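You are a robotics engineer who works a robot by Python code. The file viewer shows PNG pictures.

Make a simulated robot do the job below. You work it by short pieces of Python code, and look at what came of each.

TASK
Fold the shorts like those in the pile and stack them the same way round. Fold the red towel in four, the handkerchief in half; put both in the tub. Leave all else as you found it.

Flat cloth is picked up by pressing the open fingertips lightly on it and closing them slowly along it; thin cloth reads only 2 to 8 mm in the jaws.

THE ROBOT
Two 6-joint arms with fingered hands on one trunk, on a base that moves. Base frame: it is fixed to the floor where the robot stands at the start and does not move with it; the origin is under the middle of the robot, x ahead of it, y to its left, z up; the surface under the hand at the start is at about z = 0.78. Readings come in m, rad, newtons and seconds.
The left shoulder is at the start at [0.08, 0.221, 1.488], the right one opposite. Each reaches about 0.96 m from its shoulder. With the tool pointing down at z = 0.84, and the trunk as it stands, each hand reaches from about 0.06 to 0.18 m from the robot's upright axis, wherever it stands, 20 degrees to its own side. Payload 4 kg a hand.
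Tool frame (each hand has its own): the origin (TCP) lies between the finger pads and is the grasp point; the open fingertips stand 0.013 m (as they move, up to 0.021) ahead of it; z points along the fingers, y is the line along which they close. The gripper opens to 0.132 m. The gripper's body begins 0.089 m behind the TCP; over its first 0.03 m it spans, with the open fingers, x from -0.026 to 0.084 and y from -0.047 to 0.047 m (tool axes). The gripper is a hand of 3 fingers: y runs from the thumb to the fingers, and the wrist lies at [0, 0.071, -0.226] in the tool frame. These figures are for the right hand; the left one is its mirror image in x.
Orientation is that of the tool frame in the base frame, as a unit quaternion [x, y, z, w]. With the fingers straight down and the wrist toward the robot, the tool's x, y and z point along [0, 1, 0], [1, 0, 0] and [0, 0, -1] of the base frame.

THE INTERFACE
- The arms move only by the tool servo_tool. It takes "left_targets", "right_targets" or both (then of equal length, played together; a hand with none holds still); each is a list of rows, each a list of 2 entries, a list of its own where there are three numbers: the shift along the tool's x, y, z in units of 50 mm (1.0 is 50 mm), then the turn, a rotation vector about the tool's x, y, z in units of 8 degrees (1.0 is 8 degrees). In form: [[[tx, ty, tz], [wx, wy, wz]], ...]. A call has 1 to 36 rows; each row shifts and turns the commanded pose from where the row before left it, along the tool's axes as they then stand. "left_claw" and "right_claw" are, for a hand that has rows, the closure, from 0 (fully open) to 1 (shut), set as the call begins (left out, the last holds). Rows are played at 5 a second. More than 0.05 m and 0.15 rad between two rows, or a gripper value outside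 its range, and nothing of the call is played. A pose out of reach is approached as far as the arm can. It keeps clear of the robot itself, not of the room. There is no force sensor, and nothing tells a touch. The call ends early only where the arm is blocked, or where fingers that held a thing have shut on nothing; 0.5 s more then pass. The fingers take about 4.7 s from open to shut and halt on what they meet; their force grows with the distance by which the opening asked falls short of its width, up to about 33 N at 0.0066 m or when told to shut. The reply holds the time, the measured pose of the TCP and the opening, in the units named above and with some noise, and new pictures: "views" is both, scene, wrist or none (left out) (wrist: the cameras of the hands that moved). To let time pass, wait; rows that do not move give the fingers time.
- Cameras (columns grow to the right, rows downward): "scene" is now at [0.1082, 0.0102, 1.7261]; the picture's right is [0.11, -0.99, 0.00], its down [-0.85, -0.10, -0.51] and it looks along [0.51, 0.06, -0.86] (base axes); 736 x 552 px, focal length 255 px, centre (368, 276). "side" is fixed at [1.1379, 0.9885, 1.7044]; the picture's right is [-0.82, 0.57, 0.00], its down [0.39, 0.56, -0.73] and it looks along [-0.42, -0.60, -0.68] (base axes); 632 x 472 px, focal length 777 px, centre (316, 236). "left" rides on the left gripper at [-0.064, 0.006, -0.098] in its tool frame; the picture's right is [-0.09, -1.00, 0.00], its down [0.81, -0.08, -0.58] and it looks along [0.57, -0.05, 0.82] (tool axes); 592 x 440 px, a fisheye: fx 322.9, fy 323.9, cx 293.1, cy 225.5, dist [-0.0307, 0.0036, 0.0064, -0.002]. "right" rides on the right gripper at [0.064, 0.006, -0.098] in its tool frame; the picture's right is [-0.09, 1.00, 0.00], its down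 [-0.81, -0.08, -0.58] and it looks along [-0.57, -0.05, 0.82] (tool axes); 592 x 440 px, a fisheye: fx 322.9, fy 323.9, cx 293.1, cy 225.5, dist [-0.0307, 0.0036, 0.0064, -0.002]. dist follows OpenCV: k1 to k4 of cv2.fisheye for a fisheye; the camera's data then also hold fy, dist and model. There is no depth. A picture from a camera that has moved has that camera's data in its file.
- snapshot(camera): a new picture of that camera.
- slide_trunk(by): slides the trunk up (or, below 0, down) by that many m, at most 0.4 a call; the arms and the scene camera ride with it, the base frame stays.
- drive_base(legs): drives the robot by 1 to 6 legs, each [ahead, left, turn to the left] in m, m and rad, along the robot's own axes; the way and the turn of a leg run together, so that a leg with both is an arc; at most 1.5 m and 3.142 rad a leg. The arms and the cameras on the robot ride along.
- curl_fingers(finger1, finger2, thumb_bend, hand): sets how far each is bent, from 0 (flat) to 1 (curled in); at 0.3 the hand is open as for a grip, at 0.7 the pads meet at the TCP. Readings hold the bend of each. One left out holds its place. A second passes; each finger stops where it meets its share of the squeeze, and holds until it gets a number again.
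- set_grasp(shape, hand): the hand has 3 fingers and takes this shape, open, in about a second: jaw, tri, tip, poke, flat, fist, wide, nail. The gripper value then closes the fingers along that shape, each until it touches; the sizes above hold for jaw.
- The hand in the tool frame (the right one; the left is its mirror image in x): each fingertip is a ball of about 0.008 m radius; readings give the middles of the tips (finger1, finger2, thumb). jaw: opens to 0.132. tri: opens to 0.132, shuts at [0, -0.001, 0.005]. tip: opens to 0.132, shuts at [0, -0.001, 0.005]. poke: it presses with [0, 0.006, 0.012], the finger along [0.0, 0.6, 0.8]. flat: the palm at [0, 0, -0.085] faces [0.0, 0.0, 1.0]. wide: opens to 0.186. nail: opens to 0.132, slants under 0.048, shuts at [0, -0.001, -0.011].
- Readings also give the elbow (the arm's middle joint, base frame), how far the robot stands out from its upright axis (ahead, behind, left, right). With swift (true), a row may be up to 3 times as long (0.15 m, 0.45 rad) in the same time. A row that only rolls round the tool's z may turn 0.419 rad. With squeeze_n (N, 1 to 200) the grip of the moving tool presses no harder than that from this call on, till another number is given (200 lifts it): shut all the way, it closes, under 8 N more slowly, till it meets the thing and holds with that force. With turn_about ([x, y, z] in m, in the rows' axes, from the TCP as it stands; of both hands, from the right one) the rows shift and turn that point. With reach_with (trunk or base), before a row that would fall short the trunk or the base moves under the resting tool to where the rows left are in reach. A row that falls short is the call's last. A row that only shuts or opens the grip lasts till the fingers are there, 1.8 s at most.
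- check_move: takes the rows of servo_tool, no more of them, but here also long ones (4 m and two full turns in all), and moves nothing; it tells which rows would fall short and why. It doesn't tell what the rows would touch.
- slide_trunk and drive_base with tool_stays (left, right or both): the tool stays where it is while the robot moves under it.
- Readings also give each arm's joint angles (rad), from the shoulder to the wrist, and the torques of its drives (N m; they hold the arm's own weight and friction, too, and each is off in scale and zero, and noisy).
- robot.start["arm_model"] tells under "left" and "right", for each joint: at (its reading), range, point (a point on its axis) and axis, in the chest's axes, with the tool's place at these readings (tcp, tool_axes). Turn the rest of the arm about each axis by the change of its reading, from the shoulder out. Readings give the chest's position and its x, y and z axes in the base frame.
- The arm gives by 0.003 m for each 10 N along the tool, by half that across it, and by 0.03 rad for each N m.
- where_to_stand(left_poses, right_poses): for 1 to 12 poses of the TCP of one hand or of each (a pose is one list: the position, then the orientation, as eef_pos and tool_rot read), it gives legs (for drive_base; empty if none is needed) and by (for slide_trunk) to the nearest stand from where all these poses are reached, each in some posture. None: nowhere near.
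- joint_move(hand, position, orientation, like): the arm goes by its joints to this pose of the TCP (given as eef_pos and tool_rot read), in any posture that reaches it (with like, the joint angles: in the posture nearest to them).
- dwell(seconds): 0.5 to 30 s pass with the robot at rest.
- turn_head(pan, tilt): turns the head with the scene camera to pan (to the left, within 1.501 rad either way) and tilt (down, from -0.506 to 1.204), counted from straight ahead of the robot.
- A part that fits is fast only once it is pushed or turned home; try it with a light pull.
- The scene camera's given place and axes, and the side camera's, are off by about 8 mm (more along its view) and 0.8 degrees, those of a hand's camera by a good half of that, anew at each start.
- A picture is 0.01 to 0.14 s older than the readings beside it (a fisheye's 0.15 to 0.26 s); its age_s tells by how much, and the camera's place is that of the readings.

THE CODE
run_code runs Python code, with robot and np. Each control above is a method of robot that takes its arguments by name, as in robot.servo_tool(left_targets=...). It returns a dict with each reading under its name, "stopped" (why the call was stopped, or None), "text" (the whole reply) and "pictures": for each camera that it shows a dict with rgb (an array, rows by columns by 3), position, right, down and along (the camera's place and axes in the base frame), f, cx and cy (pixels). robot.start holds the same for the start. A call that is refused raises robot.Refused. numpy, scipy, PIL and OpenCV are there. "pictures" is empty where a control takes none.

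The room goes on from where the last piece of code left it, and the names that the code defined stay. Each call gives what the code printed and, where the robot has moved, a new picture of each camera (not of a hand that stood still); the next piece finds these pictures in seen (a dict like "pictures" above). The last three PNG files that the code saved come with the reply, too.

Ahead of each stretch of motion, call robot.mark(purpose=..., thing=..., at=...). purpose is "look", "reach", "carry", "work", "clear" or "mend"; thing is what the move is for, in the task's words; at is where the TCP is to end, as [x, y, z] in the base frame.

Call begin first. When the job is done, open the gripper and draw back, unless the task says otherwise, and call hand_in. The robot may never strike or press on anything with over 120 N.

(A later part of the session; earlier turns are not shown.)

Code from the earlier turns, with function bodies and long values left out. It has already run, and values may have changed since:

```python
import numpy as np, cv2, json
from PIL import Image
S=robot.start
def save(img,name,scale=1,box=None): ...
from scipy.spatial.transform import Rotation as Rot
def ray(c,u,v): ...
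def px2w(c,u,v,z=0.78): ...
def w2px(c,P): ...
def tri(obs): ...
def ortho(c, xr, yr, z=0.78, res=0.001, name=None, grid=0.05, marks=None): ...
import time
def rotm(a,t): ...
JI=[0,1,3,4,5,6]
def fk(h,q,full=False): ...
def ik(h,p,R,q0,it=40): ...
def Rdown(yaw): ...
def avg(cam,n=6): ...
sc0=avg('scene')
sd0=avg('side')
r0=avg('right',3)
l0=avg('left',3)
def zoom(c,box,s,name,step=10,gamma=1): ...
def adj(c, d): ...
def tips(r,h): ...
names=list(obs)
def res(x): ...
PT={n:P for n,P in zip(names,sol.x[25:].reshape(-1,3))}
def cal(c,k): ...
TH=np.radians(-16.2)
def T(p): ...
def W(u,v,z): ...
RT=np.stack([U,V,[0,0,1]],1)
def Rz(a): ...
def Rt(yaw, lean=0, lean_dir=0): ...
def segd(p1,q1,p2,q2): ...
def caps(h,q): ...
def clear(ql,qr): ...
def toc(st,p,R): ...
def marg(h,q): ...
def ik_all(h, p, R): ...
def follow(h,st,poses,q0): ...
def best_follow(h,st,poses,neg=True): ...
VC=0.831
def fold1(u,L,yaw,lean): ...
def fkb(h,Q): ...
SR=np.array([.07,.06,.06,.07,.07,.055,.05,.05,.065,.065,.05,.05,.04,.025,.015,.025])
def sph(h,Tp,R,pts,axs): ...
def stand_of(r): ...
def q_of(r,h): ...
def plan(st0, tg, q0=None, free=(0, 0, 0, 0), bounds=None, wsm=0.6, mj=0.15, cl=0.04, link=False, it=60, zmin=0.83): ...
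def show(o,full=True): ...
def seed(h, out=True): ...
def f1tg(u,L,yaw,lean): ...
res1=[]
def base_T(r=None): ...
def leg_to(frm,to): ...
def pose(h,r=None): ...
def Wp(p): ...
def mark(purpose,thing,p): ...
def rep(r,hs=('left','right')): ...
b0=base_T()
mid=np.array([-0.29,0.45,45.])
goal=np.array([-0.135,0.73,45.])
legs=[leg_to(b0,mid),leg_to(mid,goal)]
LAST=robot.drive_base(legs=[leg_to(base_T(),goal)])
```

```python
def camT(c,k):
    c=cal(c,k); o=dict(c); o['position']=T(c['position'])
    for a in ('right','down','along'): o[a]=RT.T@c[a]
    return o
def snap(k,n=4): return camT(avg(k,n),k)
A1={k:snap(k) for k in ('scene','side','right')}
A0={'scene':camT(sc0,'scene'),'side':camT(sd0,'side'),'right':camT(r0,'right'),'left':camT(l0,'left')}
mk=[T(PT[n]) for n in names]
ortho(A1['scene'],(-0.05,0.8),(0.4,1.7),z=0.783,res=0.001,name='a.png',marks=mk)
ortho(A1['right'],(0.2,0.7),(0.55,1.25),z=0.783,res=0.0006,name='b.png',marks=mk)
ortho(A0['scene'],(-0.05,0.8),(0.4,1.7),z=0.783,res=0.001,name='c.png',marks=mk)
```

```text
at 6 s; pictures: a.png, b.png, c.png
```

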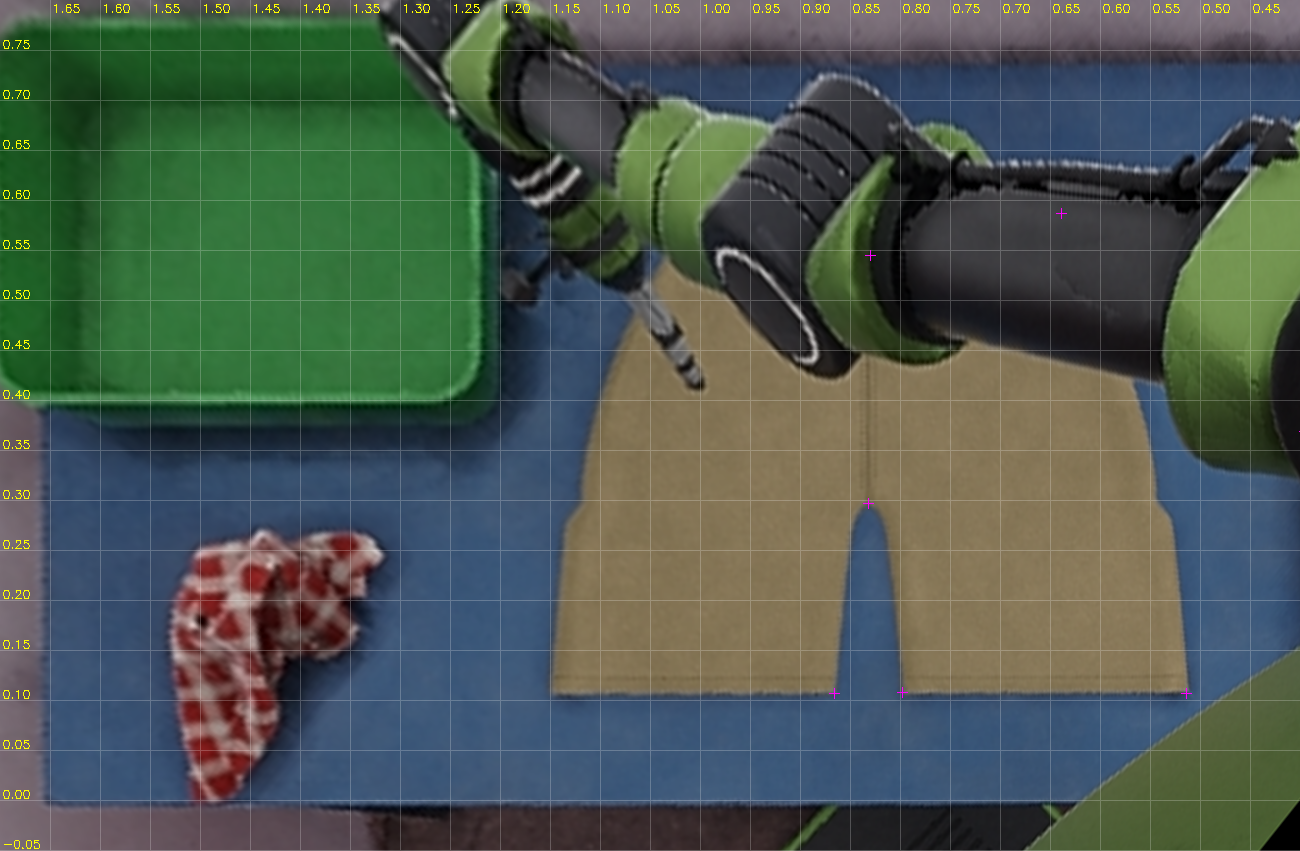

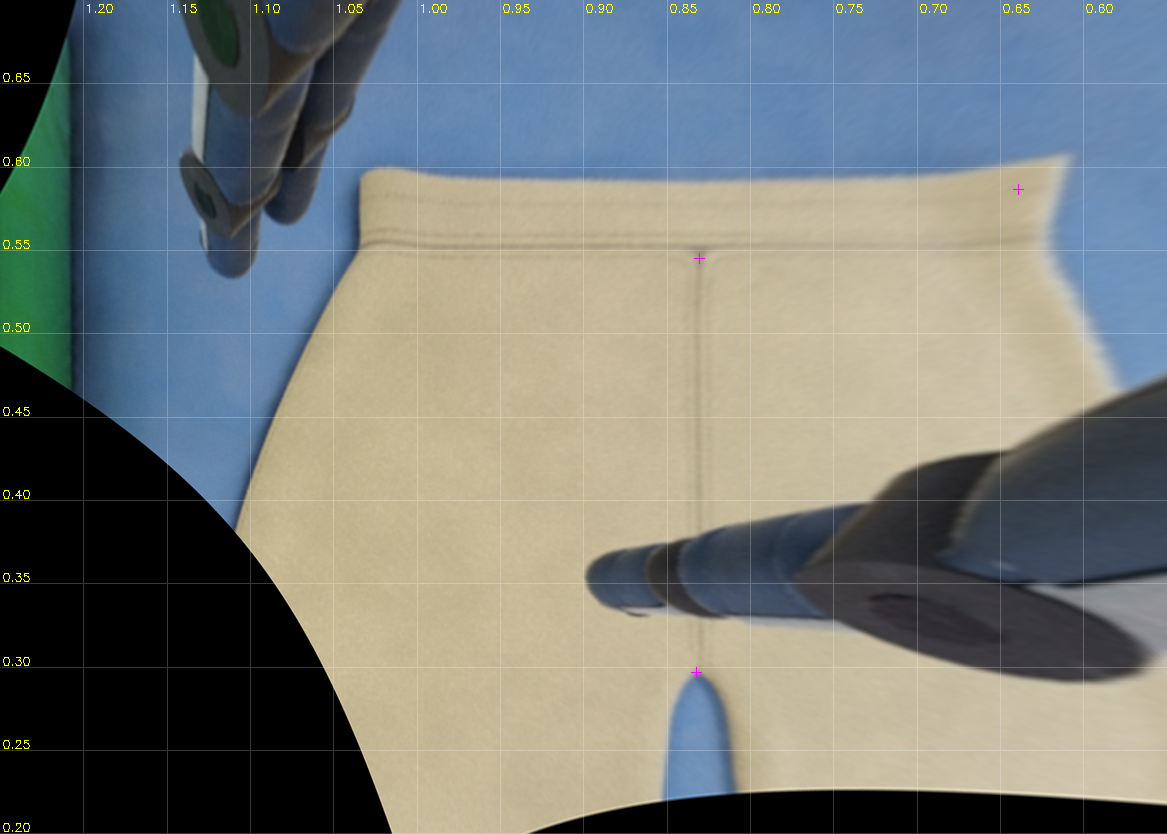

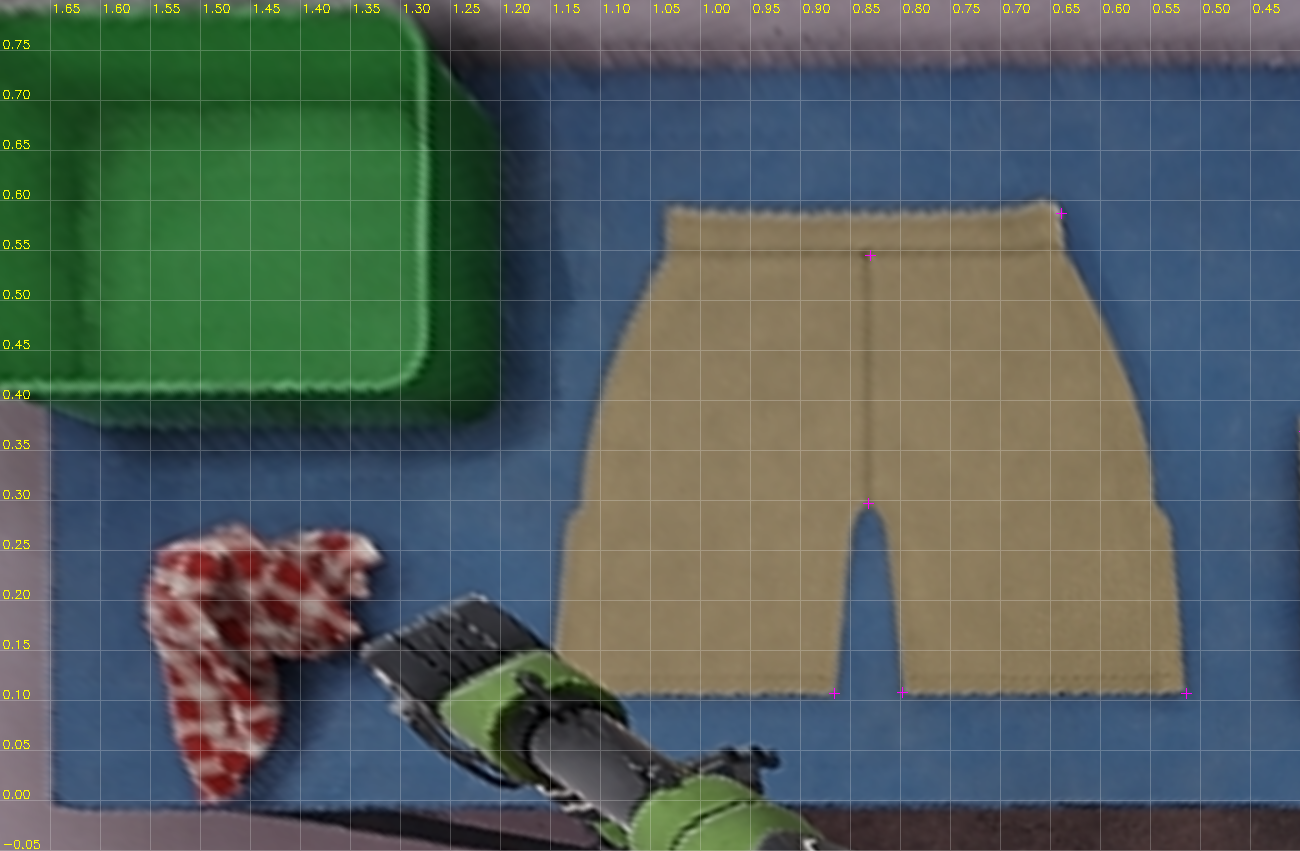

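```python
from scipy.interpolate import CubicSpline, PchipInterpolator
from scipy.spatial.transform import RotationSpline, Slerp
def dense(keys,vmax=0.04,wmax=0.135,ramp=2,pchip=True):
    # keys[h]=list of (p,R), first = start; same length for both hands
    hs=list(keys); n=len(keys[hs[0]]); seg=np.zeros(n-1)
    for h in hs:
        P=np.array([k[0] for k in keys[h]]); R=Rot.from_matrix(np.array([k[1] for k in keys[h]]))
        seg=np.maximum(seg,np.maximum(np.linalg.norm(np.diff(P,axis=0),axis=1)/np.broadcast_to(vmax,(n-1,)),(R[:-1].inv()*R[1:]).magnitude()/wmax))
    s=np.r_[0,np.cumsum(np.maximum(seg,0.05))]; F={}
    for h in hs:
        P=np.array([k[0] for k in keys[h]]); R=Rot.from_matrix(np.array([k[1] for k in keys[h]]))
        F[h]=((PchipInterpolator if pchip else CubicSpline)(s,P),Slerp(s,R))
    N=int(np.ceil(s[-1]+ramp-1e-6))
    while True:
        i=np.arange(N)+0.5; v=np.minimum(1,np.minimum(i,N-i)/max(ramp,0.5)); t=np.cumsum(v); t=np.minimum(t/t[-1]*s[-1],s[-1])
        out={h:list(zip(F[h][0](t),F[h][1](t).as_matrix())) for h in hs}
        ok=True
        for h in hs:
            rw=np.array(torows(keys[h][0],out[h])); ok&=np.linalg.norm(rw[:,0],axis=1).max()<0.98 and np.linalg.norm(rw[:,1],axis=1).max()<1.06
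        if ok: return out
        N+=1
def torows(start,poses):
    p,R=start; rows=[]
    for p2,R2 in poses:
        rows.append([(R.T@(p2-p)/0.05).tolist(),(Rot.from_matrix(R.T@R2).as_rotvec()/np.radians(8)).tolist()]); p,R=p2,R2
    return rows
CMD={}
def sync(hs=('left','right')):
    for h in hs: CMD[h]=pose(h)
def verify(D,verbose=True):
    st=stand_of(LAST); Q={}
    for h in ('left','right'):
        q=np.array(LAST[h+'_joint angles']); qs=[]; em=0
        p0,R0=pose(h); Rs=Rz(st[2]); off=fk(h,q)[0]-Rs.T@(p0-[st[0],st[1],1.4875+st[3]])
        for p,R in D.get(h,[]):
            q,e=ik(h,Rs.T@(p-[st[0],st[1],1.4875+st[3]])+off,Rs.T@R,q); qs.append(q); em=max(em,e)
        if qs:
            Q[h]=np.array(qs)
            if verbose: print(h,'rows',len(qs),'ikerr %.4f'%em,'margin %.2f'%min(marg(h,q) for q in qs[len(qs)//4:]),'max dq %.2f'%(np.abs(np.diff(np.vstack([LAST[h+'_joint angles'],Q[h]]),axis=0)).max()),'qend',qs[-1][JI].round(2))
        else: Q[h]=q[None]
    Sp={h:sph(h,*fkb(h,Q[h][:,JI])) for h in Q}
    d=np.linalg.norm(Sp['left'][:,:,None]-Sp['right'][:,None],axis=3)-SR[:,None]-SR[None]
    zl={h:(Sp[h][:,:12,2]+1.4875+st[3]-SR[:12]).min().round(3) for h in Sp}
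    if verbose: print('clear %.3f'%d.min(),'lowest arm z',zl)
    return Q
def chk(D):
    n=len(next(iter(D.values())))
    if n>36: idx=np.unique(np.linspace(0,n-1,36).round().astype(int)); D={h:[D[h][i] for i in idx] for h in D}
    r=robot.check_move(**{h+'_targets':torows(CMD[h],D[h]) for h in D}); print('check:',r['text'])
def run(D,claw={},views=None,quiet=False,**kw):
    global LAST
    n=len(next(iter(D.values()))); k=int(np.ceil(n/36)); b=np.linspace(0,n,k+1).round().astype(int)
    for i in range(k):
        a={h+'_targets':torows(CMD[h],D[h][b[i]:b[i+1]]) for h in D}
        if i==0: a.update({h+'_claw':float(c) for h,c in claw.items()})
        if views: a['views']=views
        LAST=robot.servo_tool(**a,**kw)
        for h in D: CMD[h]=D[h][b[i+1]-1]
        if LAST['stopped']: print('STOPPED',LAST['stopped']); break
    if not quiet:
        rep(LAST,list(D))
        for h in D:
            p,R=pose(h); print('   ',h,'off mm',((p-CMD[h][0])*1000).round(1),'deg',np.degrees(Rot.from_matrix(R@CMD[h][1].T).as_rotvec()).round(1),'tips',np.array(LAST[h+'_fingertips'])[:,1:].ravel())
    return LAST
def route(tg,sub=3,**kw):
    # tg[h]=list of (p,R,w) after the present pose; sub-keys get a free orientation; returns keys
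    full={}
    for h in tg:
        ks=[(CMD[h][0],CMD[h][1],30)]+list(tg[h]); L=[ks[0]]
        for a,b in zip(ks[:-1],ks[1:]):
            sl=Slerp([0,1],Rot.from_matrix(np.array([a[1],b[1]])))
            for t in np.arange(1,sub)/sub: L.append((a[0]+(b[0]-a[0])*t,sl(t).as_matrix(),min(2.5,np.min(a[2]),np.min(b[2]))))
            L.append(b)
        full[h]=L
    st=stand_of(LAST); q0={}
    for h in tg:
        q=np.array(LAST[h+'_joint angles']); qs=[]
        for p,R,w in full[h]: q,e=ik(h,*toc(st+[-0.005,-0.003,0,0],p,R),q,15); qs.append(q[JI])
        q0[h]=np.array(qs)
    pl={h:full[h][1:] for h in tg}; qq={h:q0[h][1:] for h in tg}
    for h in ('left','right'):
        if h not in tg:
            m=len(next(iter(pl.values()))); pl[h]=[(*pose(h),30)]*m; qq[h]=np.tile(q_of(LAST,h),(m,1))
    o=plan(st,pl,qq,wsm=0.3,**kw); keys={}
    for h in tg:
        keys[h]=[CMD[h]]
        for i,(p,R,w) in enumerate(pl[h]): keys[h].append((p,R if np.min(w)>=20 else o[h]['R'][i]))
        print(h,'plan err',o[h]['err'].max().round(4),'rot dev',np.abs(o[h]['rot']).max(0).round(0),'end dev',o[h]['rot'][-1].round(0))
    return keys
P=lambda *a:np.array(a,float)
sync()
gR=P(0.553,1.028-0.021,0); gL=P(0.137,1.145-0.021,0); Z=P(0,0,1)
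K=route({'right':[(gR+Z*0.825,Rt(-90),30)],'left':[(gL+Z*0.825,Rt(90),30)]},sub=5,mj=0.1)
for h in K:
    for i in range(1,5): K[h][i]=(K[h][i][0]+Z*0.02*np.sin(np.pi*i/5)**2*(i>2),K[h][i][1])
D=dense(K); verify(D); chk(D)
```

```text
right plan err 0.0 rot dev [1. 1. 0.] end dev [ 0. -0. -0.]
left plan err 0.0002 rot dev [24.  6.  6.] end dev [-0. -0.  0.]
left rows 20 ikerr 0.0001 margin 0.02 max dq 0.17 qend [-0.18  0.19  1.28  0.59 -1.86  1.03]
right rows 20 ikerr 0.0001 margin 0.12 max dq 0.11 qend [ 0.21  0.65  0.55  0.74 -0.93  1.77]
clear 0.294 lowest arm z {'left': np.float64(0.905), 'right': np.float64(0.904)}
check: every row is in reach
left fingertips at the last pose, as now bent (base frame): [[0.741, 0.873, 0.822], [0.718, 0.88, 0.822], [0.688, 0.733, 0.823]]
right fingertips at the last pose, as now bent (base frame): [[1.065, 0.502, 0.822], [1.042, 0.509, 0.822], [1.095, 0.649, 0.823]]
at 6 s; pictures: scene, side
```

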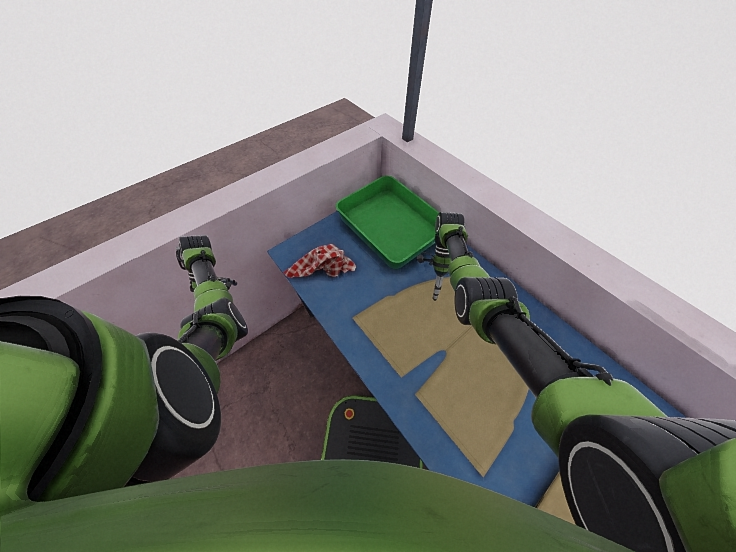

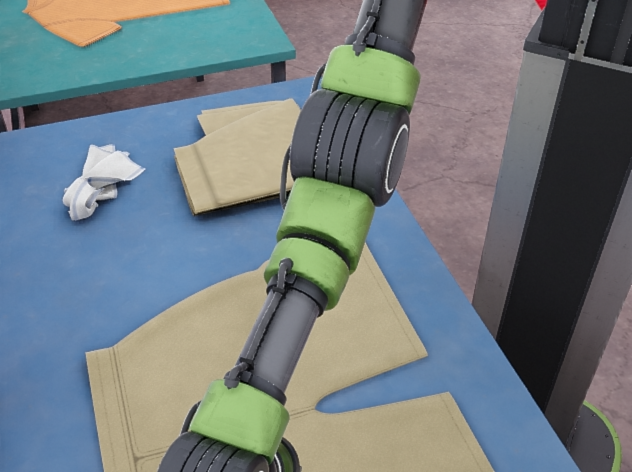

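```python
mark('reach','shorts',gR+Z*0.825)
run(D,{'left':0.6,'right':0.6})
print(LAST['left_bend'],LAST['right_bend'])
A2={k:snap(k,3) for k in ('left','right')}
a=ortho(A2['right'],(0.42,0.66),(0.9,1.14),z=0.784,res=0.0004,grid=0.02,marks=[gR])
b=ortho(A2['left'],(0.0,0.24),(1.0,1.24),z=0.784,res=0.0004,grid=0.02,marks=[gL])
Image.fromarray(np.hstack([b,a])).save('a.png')
```

```text
t 11.2 stopped None stand [-0.129  0.732 44.767  0.   ]
  right [0.552  1.004  0.8269] z [-0. -0. -1.] y [ 0. -1.  0.] open 0.0515 q [ 0.21  0.63  0.6   0.73 -0.94  1.78] tq [ 0.51 18.12  7.67  0.13  0.11 -0.05]
  left [0.1367 1.1219 0.827 ] z [-0.    0.01 -1.  ] y [0.   1.   0.01] open 0.0515 q [-0.19  0.18  1.29  0.58 -1.85  1.03] tq [ 2.57 14.78  5.88  0.6  -0.28 -0.03]
    right off mm [-1.  -3.   1.9] deg [-0.   0.2  0.1] tips [ 0.0342  0.0047  0.0344  0.0051 -0.0351  0.0029]
    left off mm [-0.3 -2.1  2. ] deg [ 0.3  0.  -0.1] tips [ 0.0341  0.0048  0.0335  0.0049 -0.0356  0.0051]
[0.54, 0.54, 0.55] [0.54, 0.54, 0.54]
Traceback (most recent call last):
  File "code16", line 8, in <module>
    Image.fromarray(np.hstack([b,a])).save('a.png')
                    ~~~~~~~~~^^^^^^^
ValueError: all the input array dimensions except for the concatenation axis must match exactly, but along dimension 0, the array at index 0 has size 600 and the array at index 1 has size 601
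at 11 s; pictures: scene, right, left, side
```

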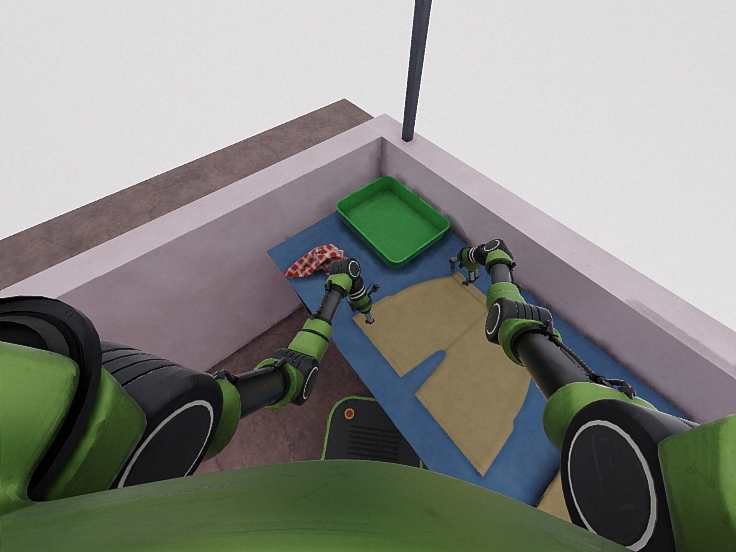

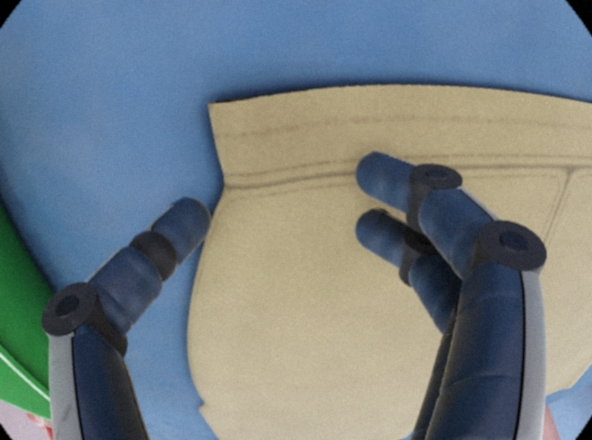

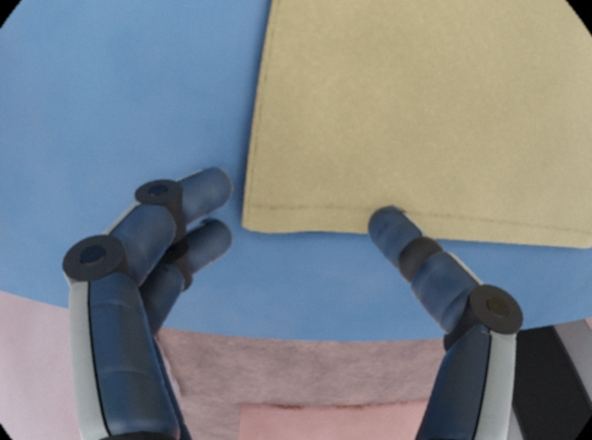

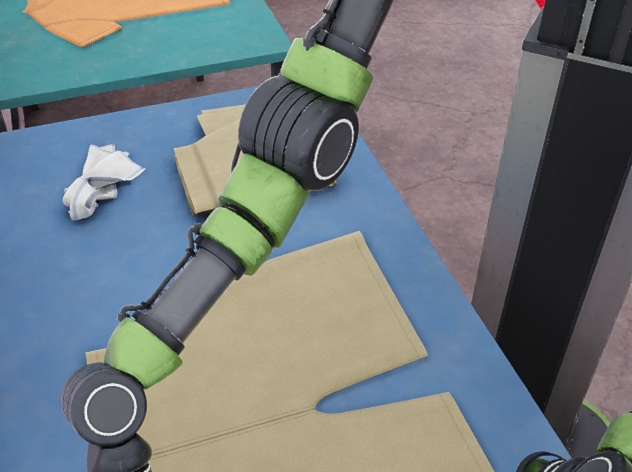

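```python
def hs(ims,name):
    H=max(i.shape[0] for i in ims); Image.fromarray(np.hstack([np.pad(i,((0,H-i.shape[0]),(0,4),(0,0))) for i in ims])).save(name)
def tipsT(h,r=None):
    r=r or LAST; p,R=pose(h,r); return p+np.array(r[h+'_fingertips'])@R.T
a=ortho(A2['right'],(0.42,0.66),(0.9,1.14),z=0.786,res=0.0004,grid=0.02,marks=tipsT('right'))
b=ortho(A2['left'],(0.0,0.24),(1.0,1.24),z=0.784,res=0.0004,grid=0.02,marks=tipsT('left'))
hs([b,a],'a.png')
print(tri([(A2['right'],571,169),(A1['right'],256,347)]),tri([(A2['right'],209,104),(A1['right'],432,261)]),tri([(A2['right'],225,186),(A1['right'],406,236)]))
print(tri([(A2['left'],242,228),(A1['scene'],352,318)]))
```

```text
(array([0.5462, 0.8331, 0.7885]), [np.float64(0.002211966829308539), np.float64(0.0022119668293085586)]) (array([0.5863, 1.0324, 0.792 ]), [np.float64(0.0014398713138074621), np.float64(0.0014398713138080613)]) (array([0.5467, 1.0332, 0.7909]), [np.float64(0.0016746342968558443), np.float64(0.0016746342968558476)])
(array([0.1051, 1.1478, 0.7857]), [np.float64(0.0018312597484846543), np.float64(0.0018312597484848212)])
at 11 s; pictures: a.png
```

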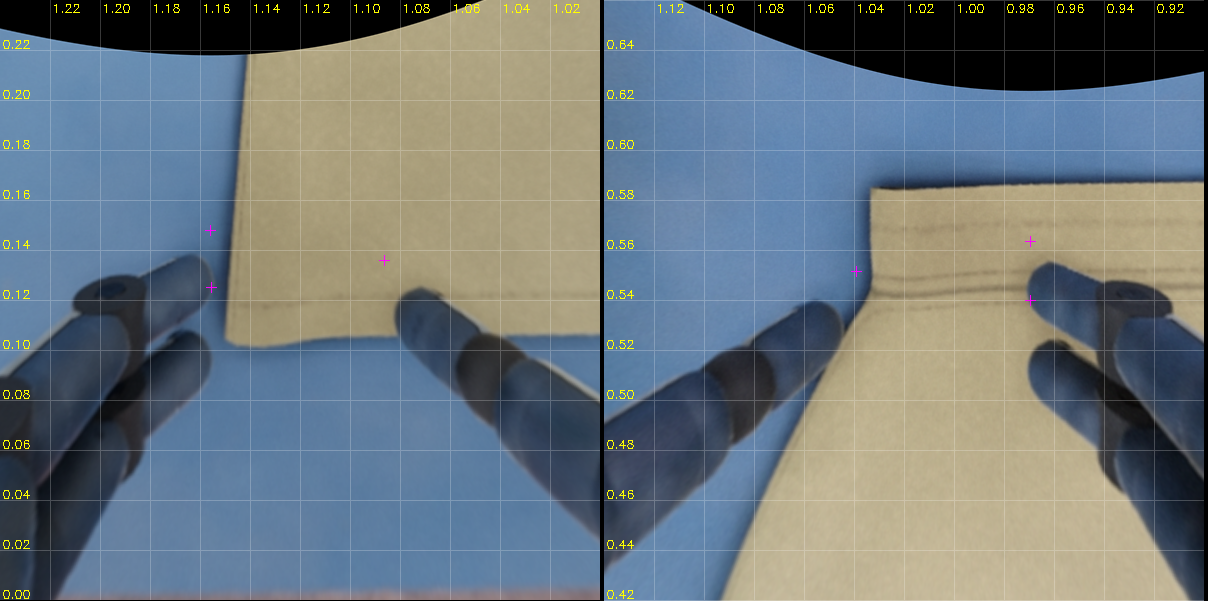

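```python
def line(tg,n,ease=True):
    D={}
    for h,(p,R) in tg.items():
        p0,R0=CMD[h]; R=R0 if R is None else R; sl=Slerp([0,1],Rot.from_matrix(np.array([R0,R]))); t=np.arange(1,n+1)/n
        if ease: t=np.sin(t*np.pi/2)
        D[h]=[(p0+(p-p0)*s,sl(min(s,1)).as_matrix()) for s in t]
    return D
def force(h,r,r0):
    # change of the outer force on the tool (table frame) from joint torques
    q=np.array(r[h+'_joint angles']); Tp,R,pts,axs=fk(h,q,True); J=np.cross(axs,Tp-pts).T
    dt=np.array(r[h+'_joint torques'])[JI]-np.array(r0[h+'_joint torques'])[JI]; w=np.array([1,1,2,6,6,6.])
    f=np.linalg.lstsq((J.T)*w[:,None],-dt*w,rcond=None)[0]; return Rz(stand_of(r)[2])@f
sync()
gR=P(0.555,1.009,0); gL=P(0.137,1.123,0)
run(line({'right':(gR+Z*0.803,Rt(-90)),'left':(gL+Z*0.803,Rt(90))},4)); ref=LAST
for z in (0.798,0.795):
    run(line({'right':(gR+Z*z,None),'left':(gL+Z*z,None)},1))
    print(z,[force(h,LAST,ref).round(1) for h in ('left','right')])
```

```text
t 13.4 stopped None stand [-0.129  0.732 44.769 -0.001]
  right [0.5545 1.0076 0.8088] z [-0. -0. -1.] y [ 0. -1.  0.] open 0.0515 q [ 0.21  0.78  0.25  0.85 -0.8   1.6 ] tq [ 0.75 19.79  6.3   0.3   0.17 -0.19]
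  left [0.1374 1.1228 0.8052] z [ 0.   -0.01 -1.  ] y [ 0.    1.   -0.01] open 0.0515 q [-0.18  0.2   1.2   0.58 -1.8   0.99] tq [ 2.31 14.92  5.55  0.65 -0.28  0.04]
    right off mm [-0.5 -1.4  5.8] deg [-0.   0.1  0.1] tips [ 0.0342  0.0047  0.0344  0.0051 -0.0351  0.0029]
    left off mm [ 0.4 -0.2  2.2] deg [-0.5 -0.1 -0.1] tips [ 0.0341  0.0048  0.0335  0.0049 -0.0356  0.0051]
t 14.3 stopped None stand [-0.129  0.732 44.767 -0.001]
  right [0.5532 1.0061 0.8048] z [ 0.   -0.01 -1.  ] y [-0.01 -1.    0.01] open 0.0515 q [ 0.2   0.8   0.19  0.87 -0.77  1.58] tq [-0.19 19.53  6.02  0.16  0.15 -0.13]
  left [0.1377 1.1224 0.8   ] z [-0.   -0.01 -1.  ] y [ 0.    1.   -0.01] open 0.0515 q [-0.18  0.21  1.18  0.58 -1.79  0.98] tq [ 2.47 15.    5.54  0.81 -0.18  0.1 ]
    right off mm [-1.8 -2.9  6.8] deg [-0.3 -0.2 -0.4] tips [ 0.0342  0.0047  0.0344  0.0051 -0.0351  0.0029]
    left off mm [ 0.7 -0.6  2. ] deg [-0.5  0.  -0.1] tips [ 0.0341  0.0048  0.0335  0.0049 -0.0356  0.0051]
0.798 [array([-0.5,  0.3,  0.2]), array([0.2, 0.1, 0.6])]
t 15.2 stopped None stand [-0.129  0.732 44.767 -0.001]
  right [0.5533 1.0061 0.805 ] z [ 0.   -0.01 -1.  ] y [-0.01 -1.    0.01] open 0.0515 q [ 0.2   0.8   0.19  0.87 -0.77  1.58] tq [ 0.6  19.13  6.28  0.18  0.04 -0.13]
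  left [0.1381 1.1232 0.7971] z [ 0.   -0.01 -1.  ] y [ 0.    1.   -0.01] open 0.0518 q [-0.18  0.21  1.16  0.58 -1.78  0.97] tq [ 2.12 16.67  4.58  0.67 -0.12  0.08]
    right off mm [-1.7 -2.9 10. ] deg [-0.3 -0.2 -0.4] tips [ 0.0342  0.0047  0.0344  0.0051 -0.0351  0.0029]
    left off mm [1.1 0.2 2.1] deg [-0.5 -0.1 -0.1] tips [ 0.0341  0.0048  0.0335  0.0049 -0.0356  0.0051]
0.795 [array([-0.6, -0. ,  1.4]), array([ 0.5,  0.8, -0.5])]
at 15 s; pictures: scene, right, left, side
```

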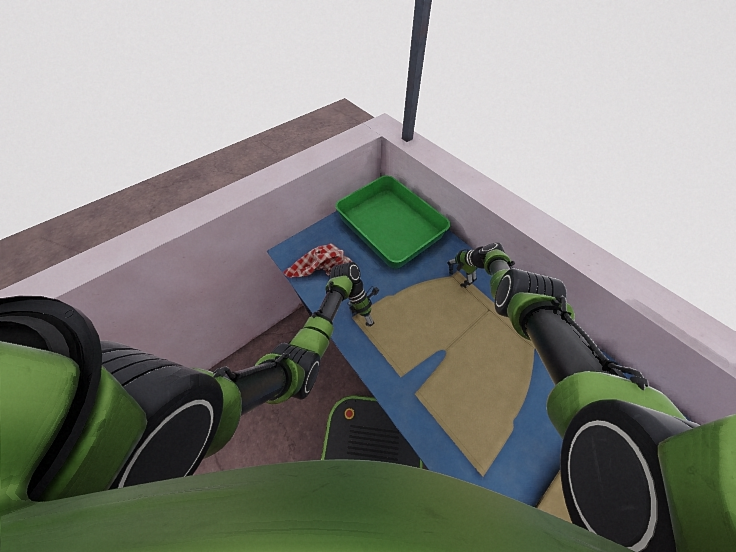

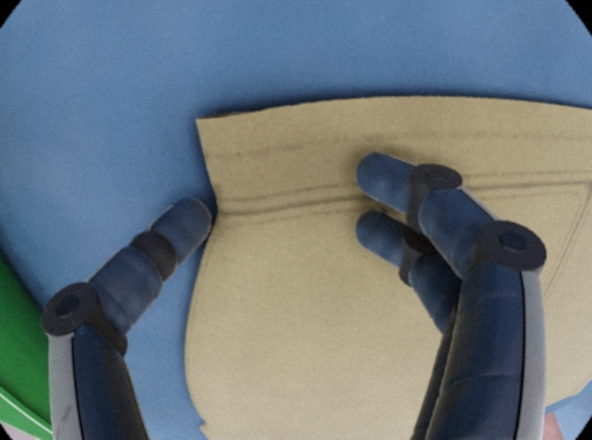

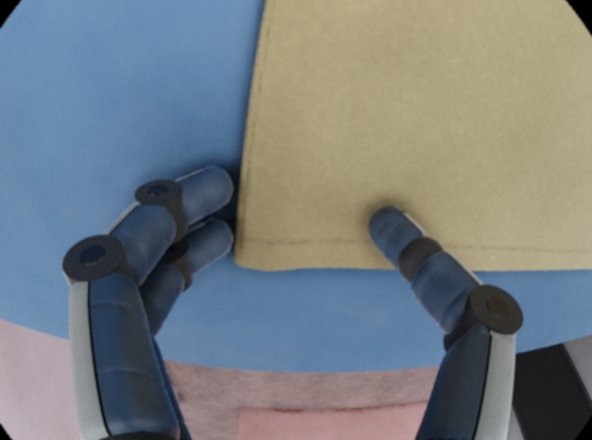

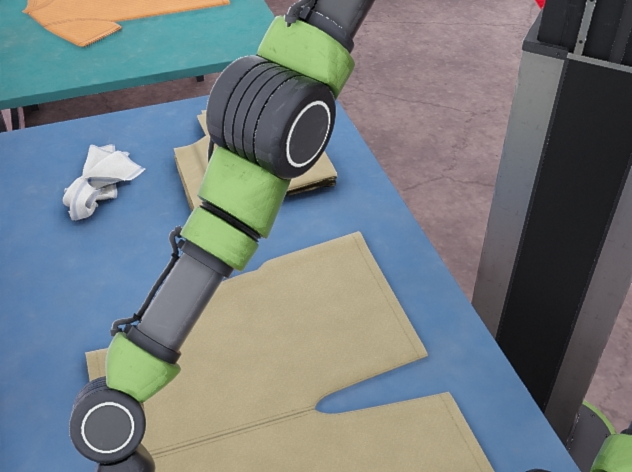

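```python
print(LAST['text'])
r=robot.snapshot(camera='left'); print(r['text'])
r=robot.check_move(left_targets=[[[0,0,0],[0,0,0]]],right_targets=[[[0,0,0],[0,0,0]]]); print(r['text'], r.keys())
print(Wp(tipsT('left')[0]),Wp(tipsT('right')[0]))
```

```text
t: 15.2
left_eef_pos: [0.7099, 0.8062, 0.7971]
left_tool_rot: [0.142, 0.99, -0.004, 0.0]
left_opening: 0.0518
left_shape: jaw
left_bend: [0.54, 0.54, 0.55]
left_fingertips: [[-0.0113, 0.0341, 0.0048], [0.0117, 0.0335, 0.0049], [0.0007, -0.0356, 0.0051]]
left_joint angles: [-0.18, 0.213, 0.0, 1.161, 0.578, -1.78, 0.97]
left_joint torques: [2.12, 16.67, 0.04, 4.58, 0.67, -0.12, 0.08]
left_elbow: [0.415, 0.772, 1.128]
right_eef_pos: [1.076, 0.5779, 0.805]
right_tool_rot: [0.99, -0.144, 0.001, 0.003]
right_opening: 0.0515
right_shape: jaw
right_bend: [0.54, 0.54, 0.54]
right_fingertips: [[0.0117, 0.0342, 0.0047], [-0.012, 0.0344, 0.0051], [-0.0002, -0.0351, 0.0029]]
right_joint angles: [0.204, 0.799, 0.0, 0.194, 0.869, -0.768, 1.576]
right_joint torques: [0.6, 19.13, -0.74, 6.28, 0.18, 0.04, -0.13]
right_elbow: [0.798, 0.433, 1.252]
right hand out of reach, approached as far as the arm can: row 1 (row 1: the arm is stretched; short by 0.005 m and 0.0 rad)
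left joints allow a turn about the tool's z of: [0.873, -1.92]
right joints allow a turn about the tool's z of: [0.0, 0.0]
trunk travel left (down, up): [-0.739, 0.101]
robot x, y, heading: [0.3403, 0.4998, 0.499]
stands out: [0.75, 0.29, 0.3, 0.4]
chest position: [0.3444, 0.5047, 1.4862]
chest axes: [[0.8783, 0.4782, -0.003], [-0.4782, 0.8783, 0.0005], [0.0029, 0.001, 1.0]]
head pan, tilt: [0.113, 1.03]
taken
every row is in reach
left fingertips at the last pose, as now bent (base frame): [[0.73, 0.835, 0.792], [0.707, 0.842, 0.792], [0.699, 0.771, 0.792]]
right fingertips at the last pose, as now bent (base frame): [[1.077, 0.541, 0.801], [1.054, 0.548, 0.801], [1.085, 0.611, 0.802]] dict_keys(['stopped', 'text', 'every row is in reach', 'left fingertips at the last pose, as now bent (base frame)', 'right fingertips at the last pose, as now bent (base frame)', 'pictures'])
[0.7303 0.8357 0.792 ] [1.0775 0.5418 0.8005]
at 15 s; pictures: scene, side
```

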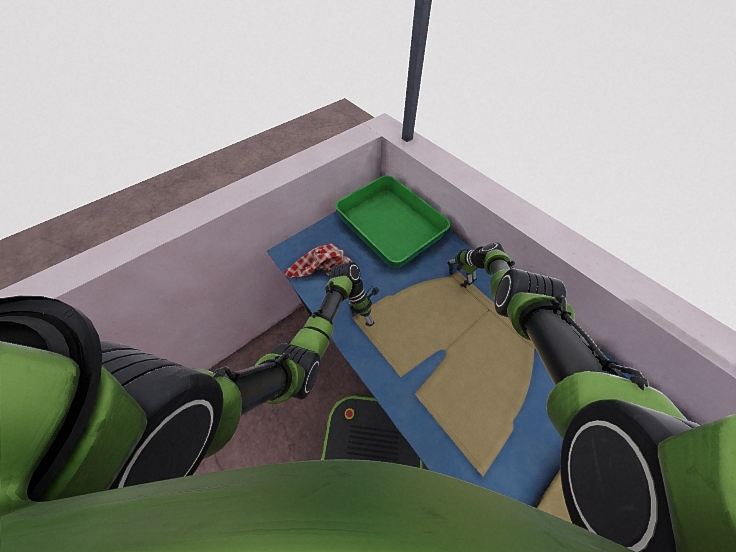

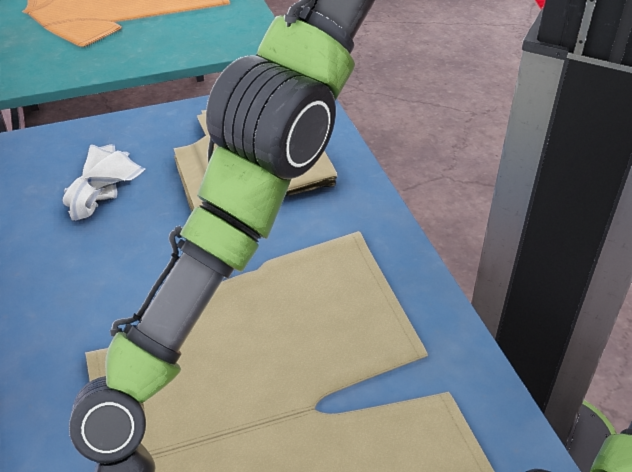

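```python
_rep=rep
def rep(r,hs=('left','right')):
    _rep(r,hs)
    for l in r['text'].split('\n'):
        if any(w in l for w in ('reach','short','block','bump','slip','nothing')): print('  !!',l)
LAST=robot.slide_trunk(by=-0.03,tool_stays='both'); rep(LAST); sync(); ref=LAST
run(line({'right':(gR+Z*0.797,Rt(-90)),'left':(gL+Z*0.795,Rt(90))},2))
print([force(h,LAST,ref).round(1) for h in ('left','right')],LAST['left_bend'],LAST['right_bend'])
```

```text
t 16.1 stopped None stand [-0.129  0.732 44.767 -0.006]
  left [0.1379 1.1231 0.7971] z [-0.   -0.01 -1.  ] y [ 0.    1.   -0.01] open 0.0518 q [-0.18  0.21  1.18  0.58 -1.79  0.98] tq [ 2.66 14.53  5.08  0.73 -0.24  0.  ]
  right [0.5536 1.0062 0.8049] z [ 0.   -0.01 -1.  ] y [-0.01 -1.    0.01] open 0.0515 q [ 0.2   0.88  0.03  0.94 -0.72  1.48] tq [ 1.   19.8   5.81  0.16 -0.06 -0.08]
  !! right hand out of reach, approached as far as the arm can: row 1
t 17.2 stopped None stand [-0.129  0.732 44.767 -0.006]
  right [0.5535 1.0061 0.8003] z [ 0.   -0.01 -1.  ] y [-0.   -1.    0.01] open 0.0515 q [ 0.2   0.8   0.2   0.87 -0.78  1.57] tq [ 0.64 19.    7.03  0.18  0.03 -0.1 ]
  left [0.1367 1.1225 0.7955] z [ 0.01 -0.   -1.  ] y [-0.01  1.   -0.  ] open 0.0528 q [-0.18  0.2   1.19  0.58 -1.78  0.98] tq [ 2.78 13.94  4.63  0.56 -0.27  0.12]
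    right off mm [-1.5 -2.9  3.3] deg [-0.3 -0.2 -0. ] tips [ 0.0342  0.0047  0.0344  0.0051 -0.0351  0.0029]
    left off mm [-0.3 -0.5  0.5] deg [-0.1 -0.4  0.5] tips [ 0.0341  0.0048  0.0335  0.0049 -0.035   0.0042]
[array([ 0.6, -0.2,  1. ]), array([-0.6, -0.7, -0.1])] [0.54, 0.54, 0.53] [0.54, 0.54, 0.54]
at 17 s; pictures: scene, right, side
```

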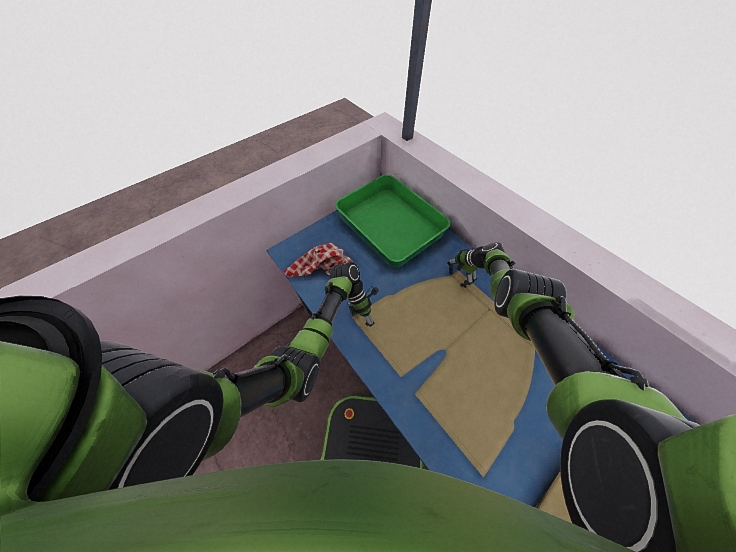

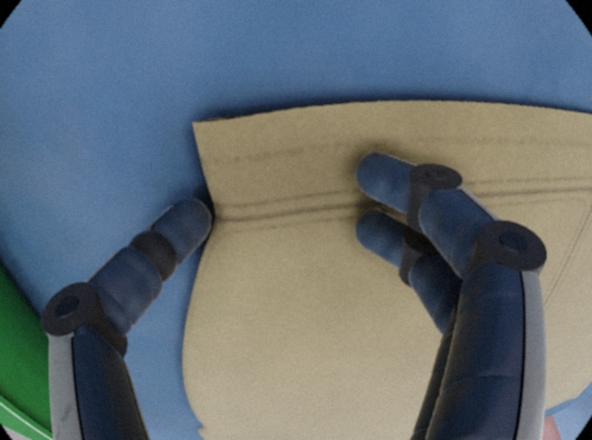

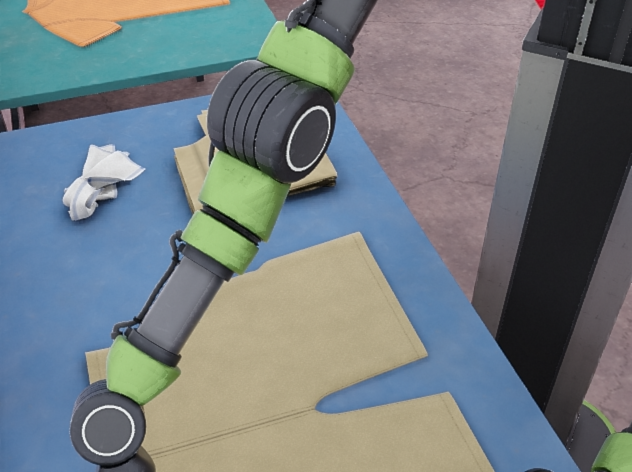

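```python
ref=LAST
LAST=robot.slide_trunk(by=-0.006,tool_stays='left'); rep(LAST); print(LAST['right_fingertips'],LAST['left_fingertips'],[force(h,LAST,ref).round(1) for h in ('left','right')])
```

```text
t 18.1 stopped None stand [-0.13   0.731 44.762 -0.013]
  left [0.1361 1.1227 0.7961] z [ 0. -0. -1.] y [-0.01  1.   -0.  ] open 0.0518 q [-0.18  0.2   1.22  0.58 -1.8   1.  ] tq [ 2.25 14.66  4.13  0.16 -0.42  0.2 ]
  right [0.5536 1.0063 0.7966] z [ 0.   -0.01 -1.  ] y [-0.   -1.    0.01] open 0.0521 q [ 0.2   0.81  0.18  0.86 -0.77  1.58] tq [-0.08 17.49  4.84 -0.02  0.5  -0.34]
[[0.0117, 0.0342, 0.0047], [-0.0124, 0.0351, 0.0054], [-0.0002, -0.0351, 0.0029]] [[-0.0113, 0.0341, 0.0048], [0.0117, 0.0335, 0.0049], [0.0005, -0.0362, 0.0044]] [array([ 1.2, -0.9,  0.1]), array([-2. , -2.2,  8.7])]
at 18 s; pictures: scene, right, side
```

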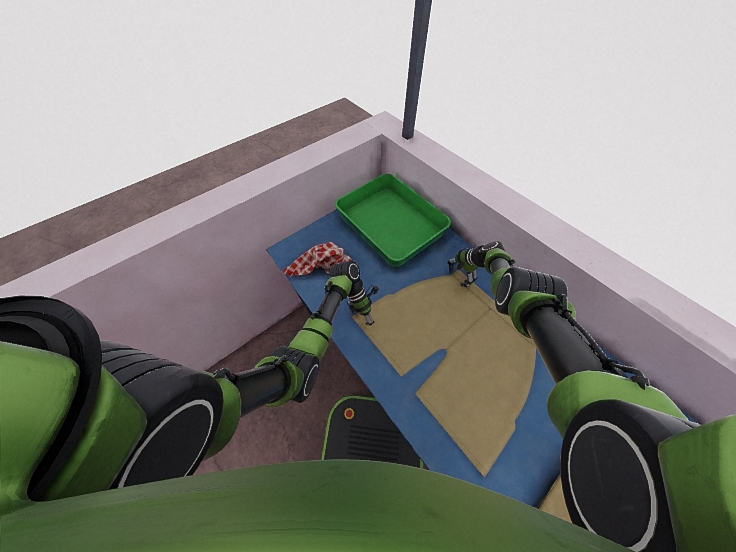

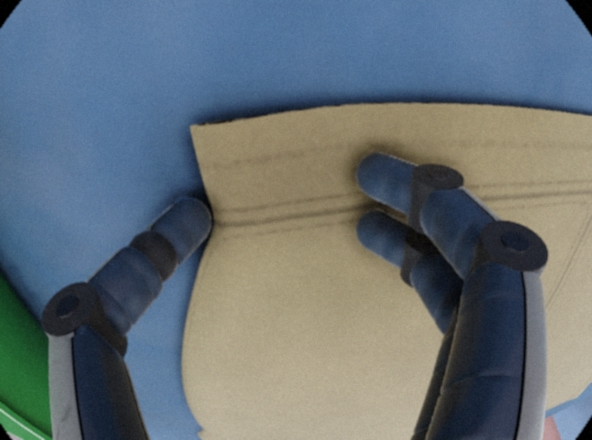

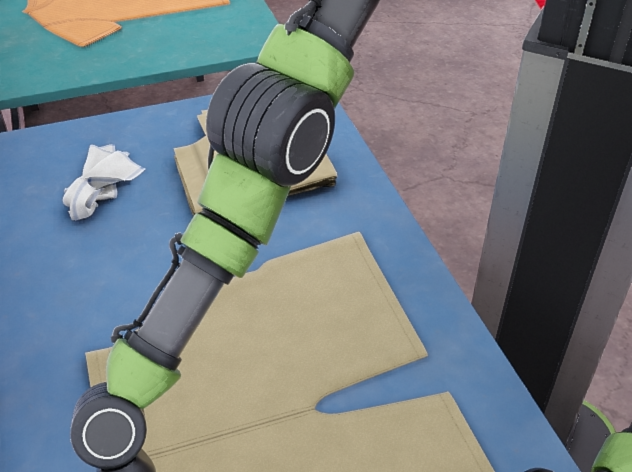

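```python
def pivot(h,R,loc,dp=(0,0,0)):
    p0,R0=CMD[h]; return (p0+R0@loc-R@loc+np.array(dp),R)
sync()
mark('reach','shorts',gR+P(0,-0.025,0.797))
tR=pivot('right',Rt(-90,6,-40),P(0,0.0345,0.013),(0,0,0.0005)); tL=pivot('left',Rt(90,2.5,-90),P(0,-0.036,0.013),(0,0,-0.001))
run(line({'right':tR,'left':tL},2))
print(tipsT('right'),tipsT('left'))
def closepin(dirs,n=None,dz=0,**kw):
    # dirs[h]: +1 if the fingers pin (TCP moves to +y), -1 if the thumb pins, 0 for a centred pinch
    op=max(LAST[h+'_opening'] for h in dirs); n=n or int(np.ceil((op-0.005)/0.0056))
    D=line({h:(CMD[h][0]+CMD[h][1][:,1]*s*(LAST[h+'_opening']-0.006)/2+Z*dz,None) for h,s in dirs.items()},n,ease=False)
    for h in D: D[h]+=[D[h][-1]]*2
    return run(D,{h:1 for h in dirs},**kw)
closepin({'right':1,'left':-1})
print(LAST['left_bend'],LAST['right_bend'])
```

```text
t 19.1 stopped None stand [-0.131  0.731 44.779 -0.012]
  right [0.5526 1.0072 0.7972] z [ 0.08 -0.06 -1.  ] y [-0.01 -1.    0.05] open 0.0528 q [ 0.17  0.65  0.51  0.67 -0.81  1.77] tq [ 0.24 13.94  4.47 -0.2  -0.12 -0.01]
  left [0.1363 1.1237 0.7951] z [ 0.   -0.03 -1.  ] y [ 0.    1.   -0.03] open 0.0531 q [-0.17  0.22  1.17  0.6  -1.82  0.98] tq [ 2.95 12.62  3.38  0.69  0.24 -0.16]
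    right off mm [0.  0.2 2.1] deg [ 0.7 -0.  -0.2] tips [ 0.0342  0.0047  0.0351  0.0054 -0.0351  0.0029]
    left off mm [-0.1  0.5  1.5] deg [ 0.7 -0.  -0.1] tips [ 0.0331  0.0048  0.0324  0.005  -0.036   0.0041]
[[0.5644 0.9727 0.7953]
 [0.5404 0.9719 0.7928]
 [0.5529 1.0421 0.7924]] [[0.1475 1.1566 0.7892]
 [0.1244 1.1559 0.7891]
 [0.1367 1.0875 0.7922]]
t 21.9 stopped None stand [-0.13   0.731 44.769 -0.012]
  right [0.5515 0.9825 0.7971] z [ 0.08 -0.06 -0.99] y [-0.   -1.    0.06] open 0.0 q [ 0.2   0.56  0.67  0.63 -0.89  1.8 ] tq [ 0.61 15.23  6.75  0.11  0.47 -0.2 ]
  left [0.1376 1.1015 0.7967] z [ 0.01 -0.04 -1.  ] y [ 0.    1.   -0.04] open 0.0 q [-0.21  0.18  1.23  0.62 -1.81  1.02] tq [ 1.06  8.11  2.79  0.59 -0.4   0.15]
    right off mm [-1.  -1.1  0.5] deg [ 0.2  0.1 -0.1] tips [ 0.0045  0.0059  0.0062  0.0052 -0.0126  0.005 ]
    left off mm [1.2 1.9 2.1] deg [ 0.3 -0.3 -0. ] tips [ 0.0049  0.0067  0.0098  0.007  -0.0125  0.0051]
[0.7, 0.69, 0.69] [0.71, 0.7, 0.69]
at 22 s; pictures: scene, right, left, side
```

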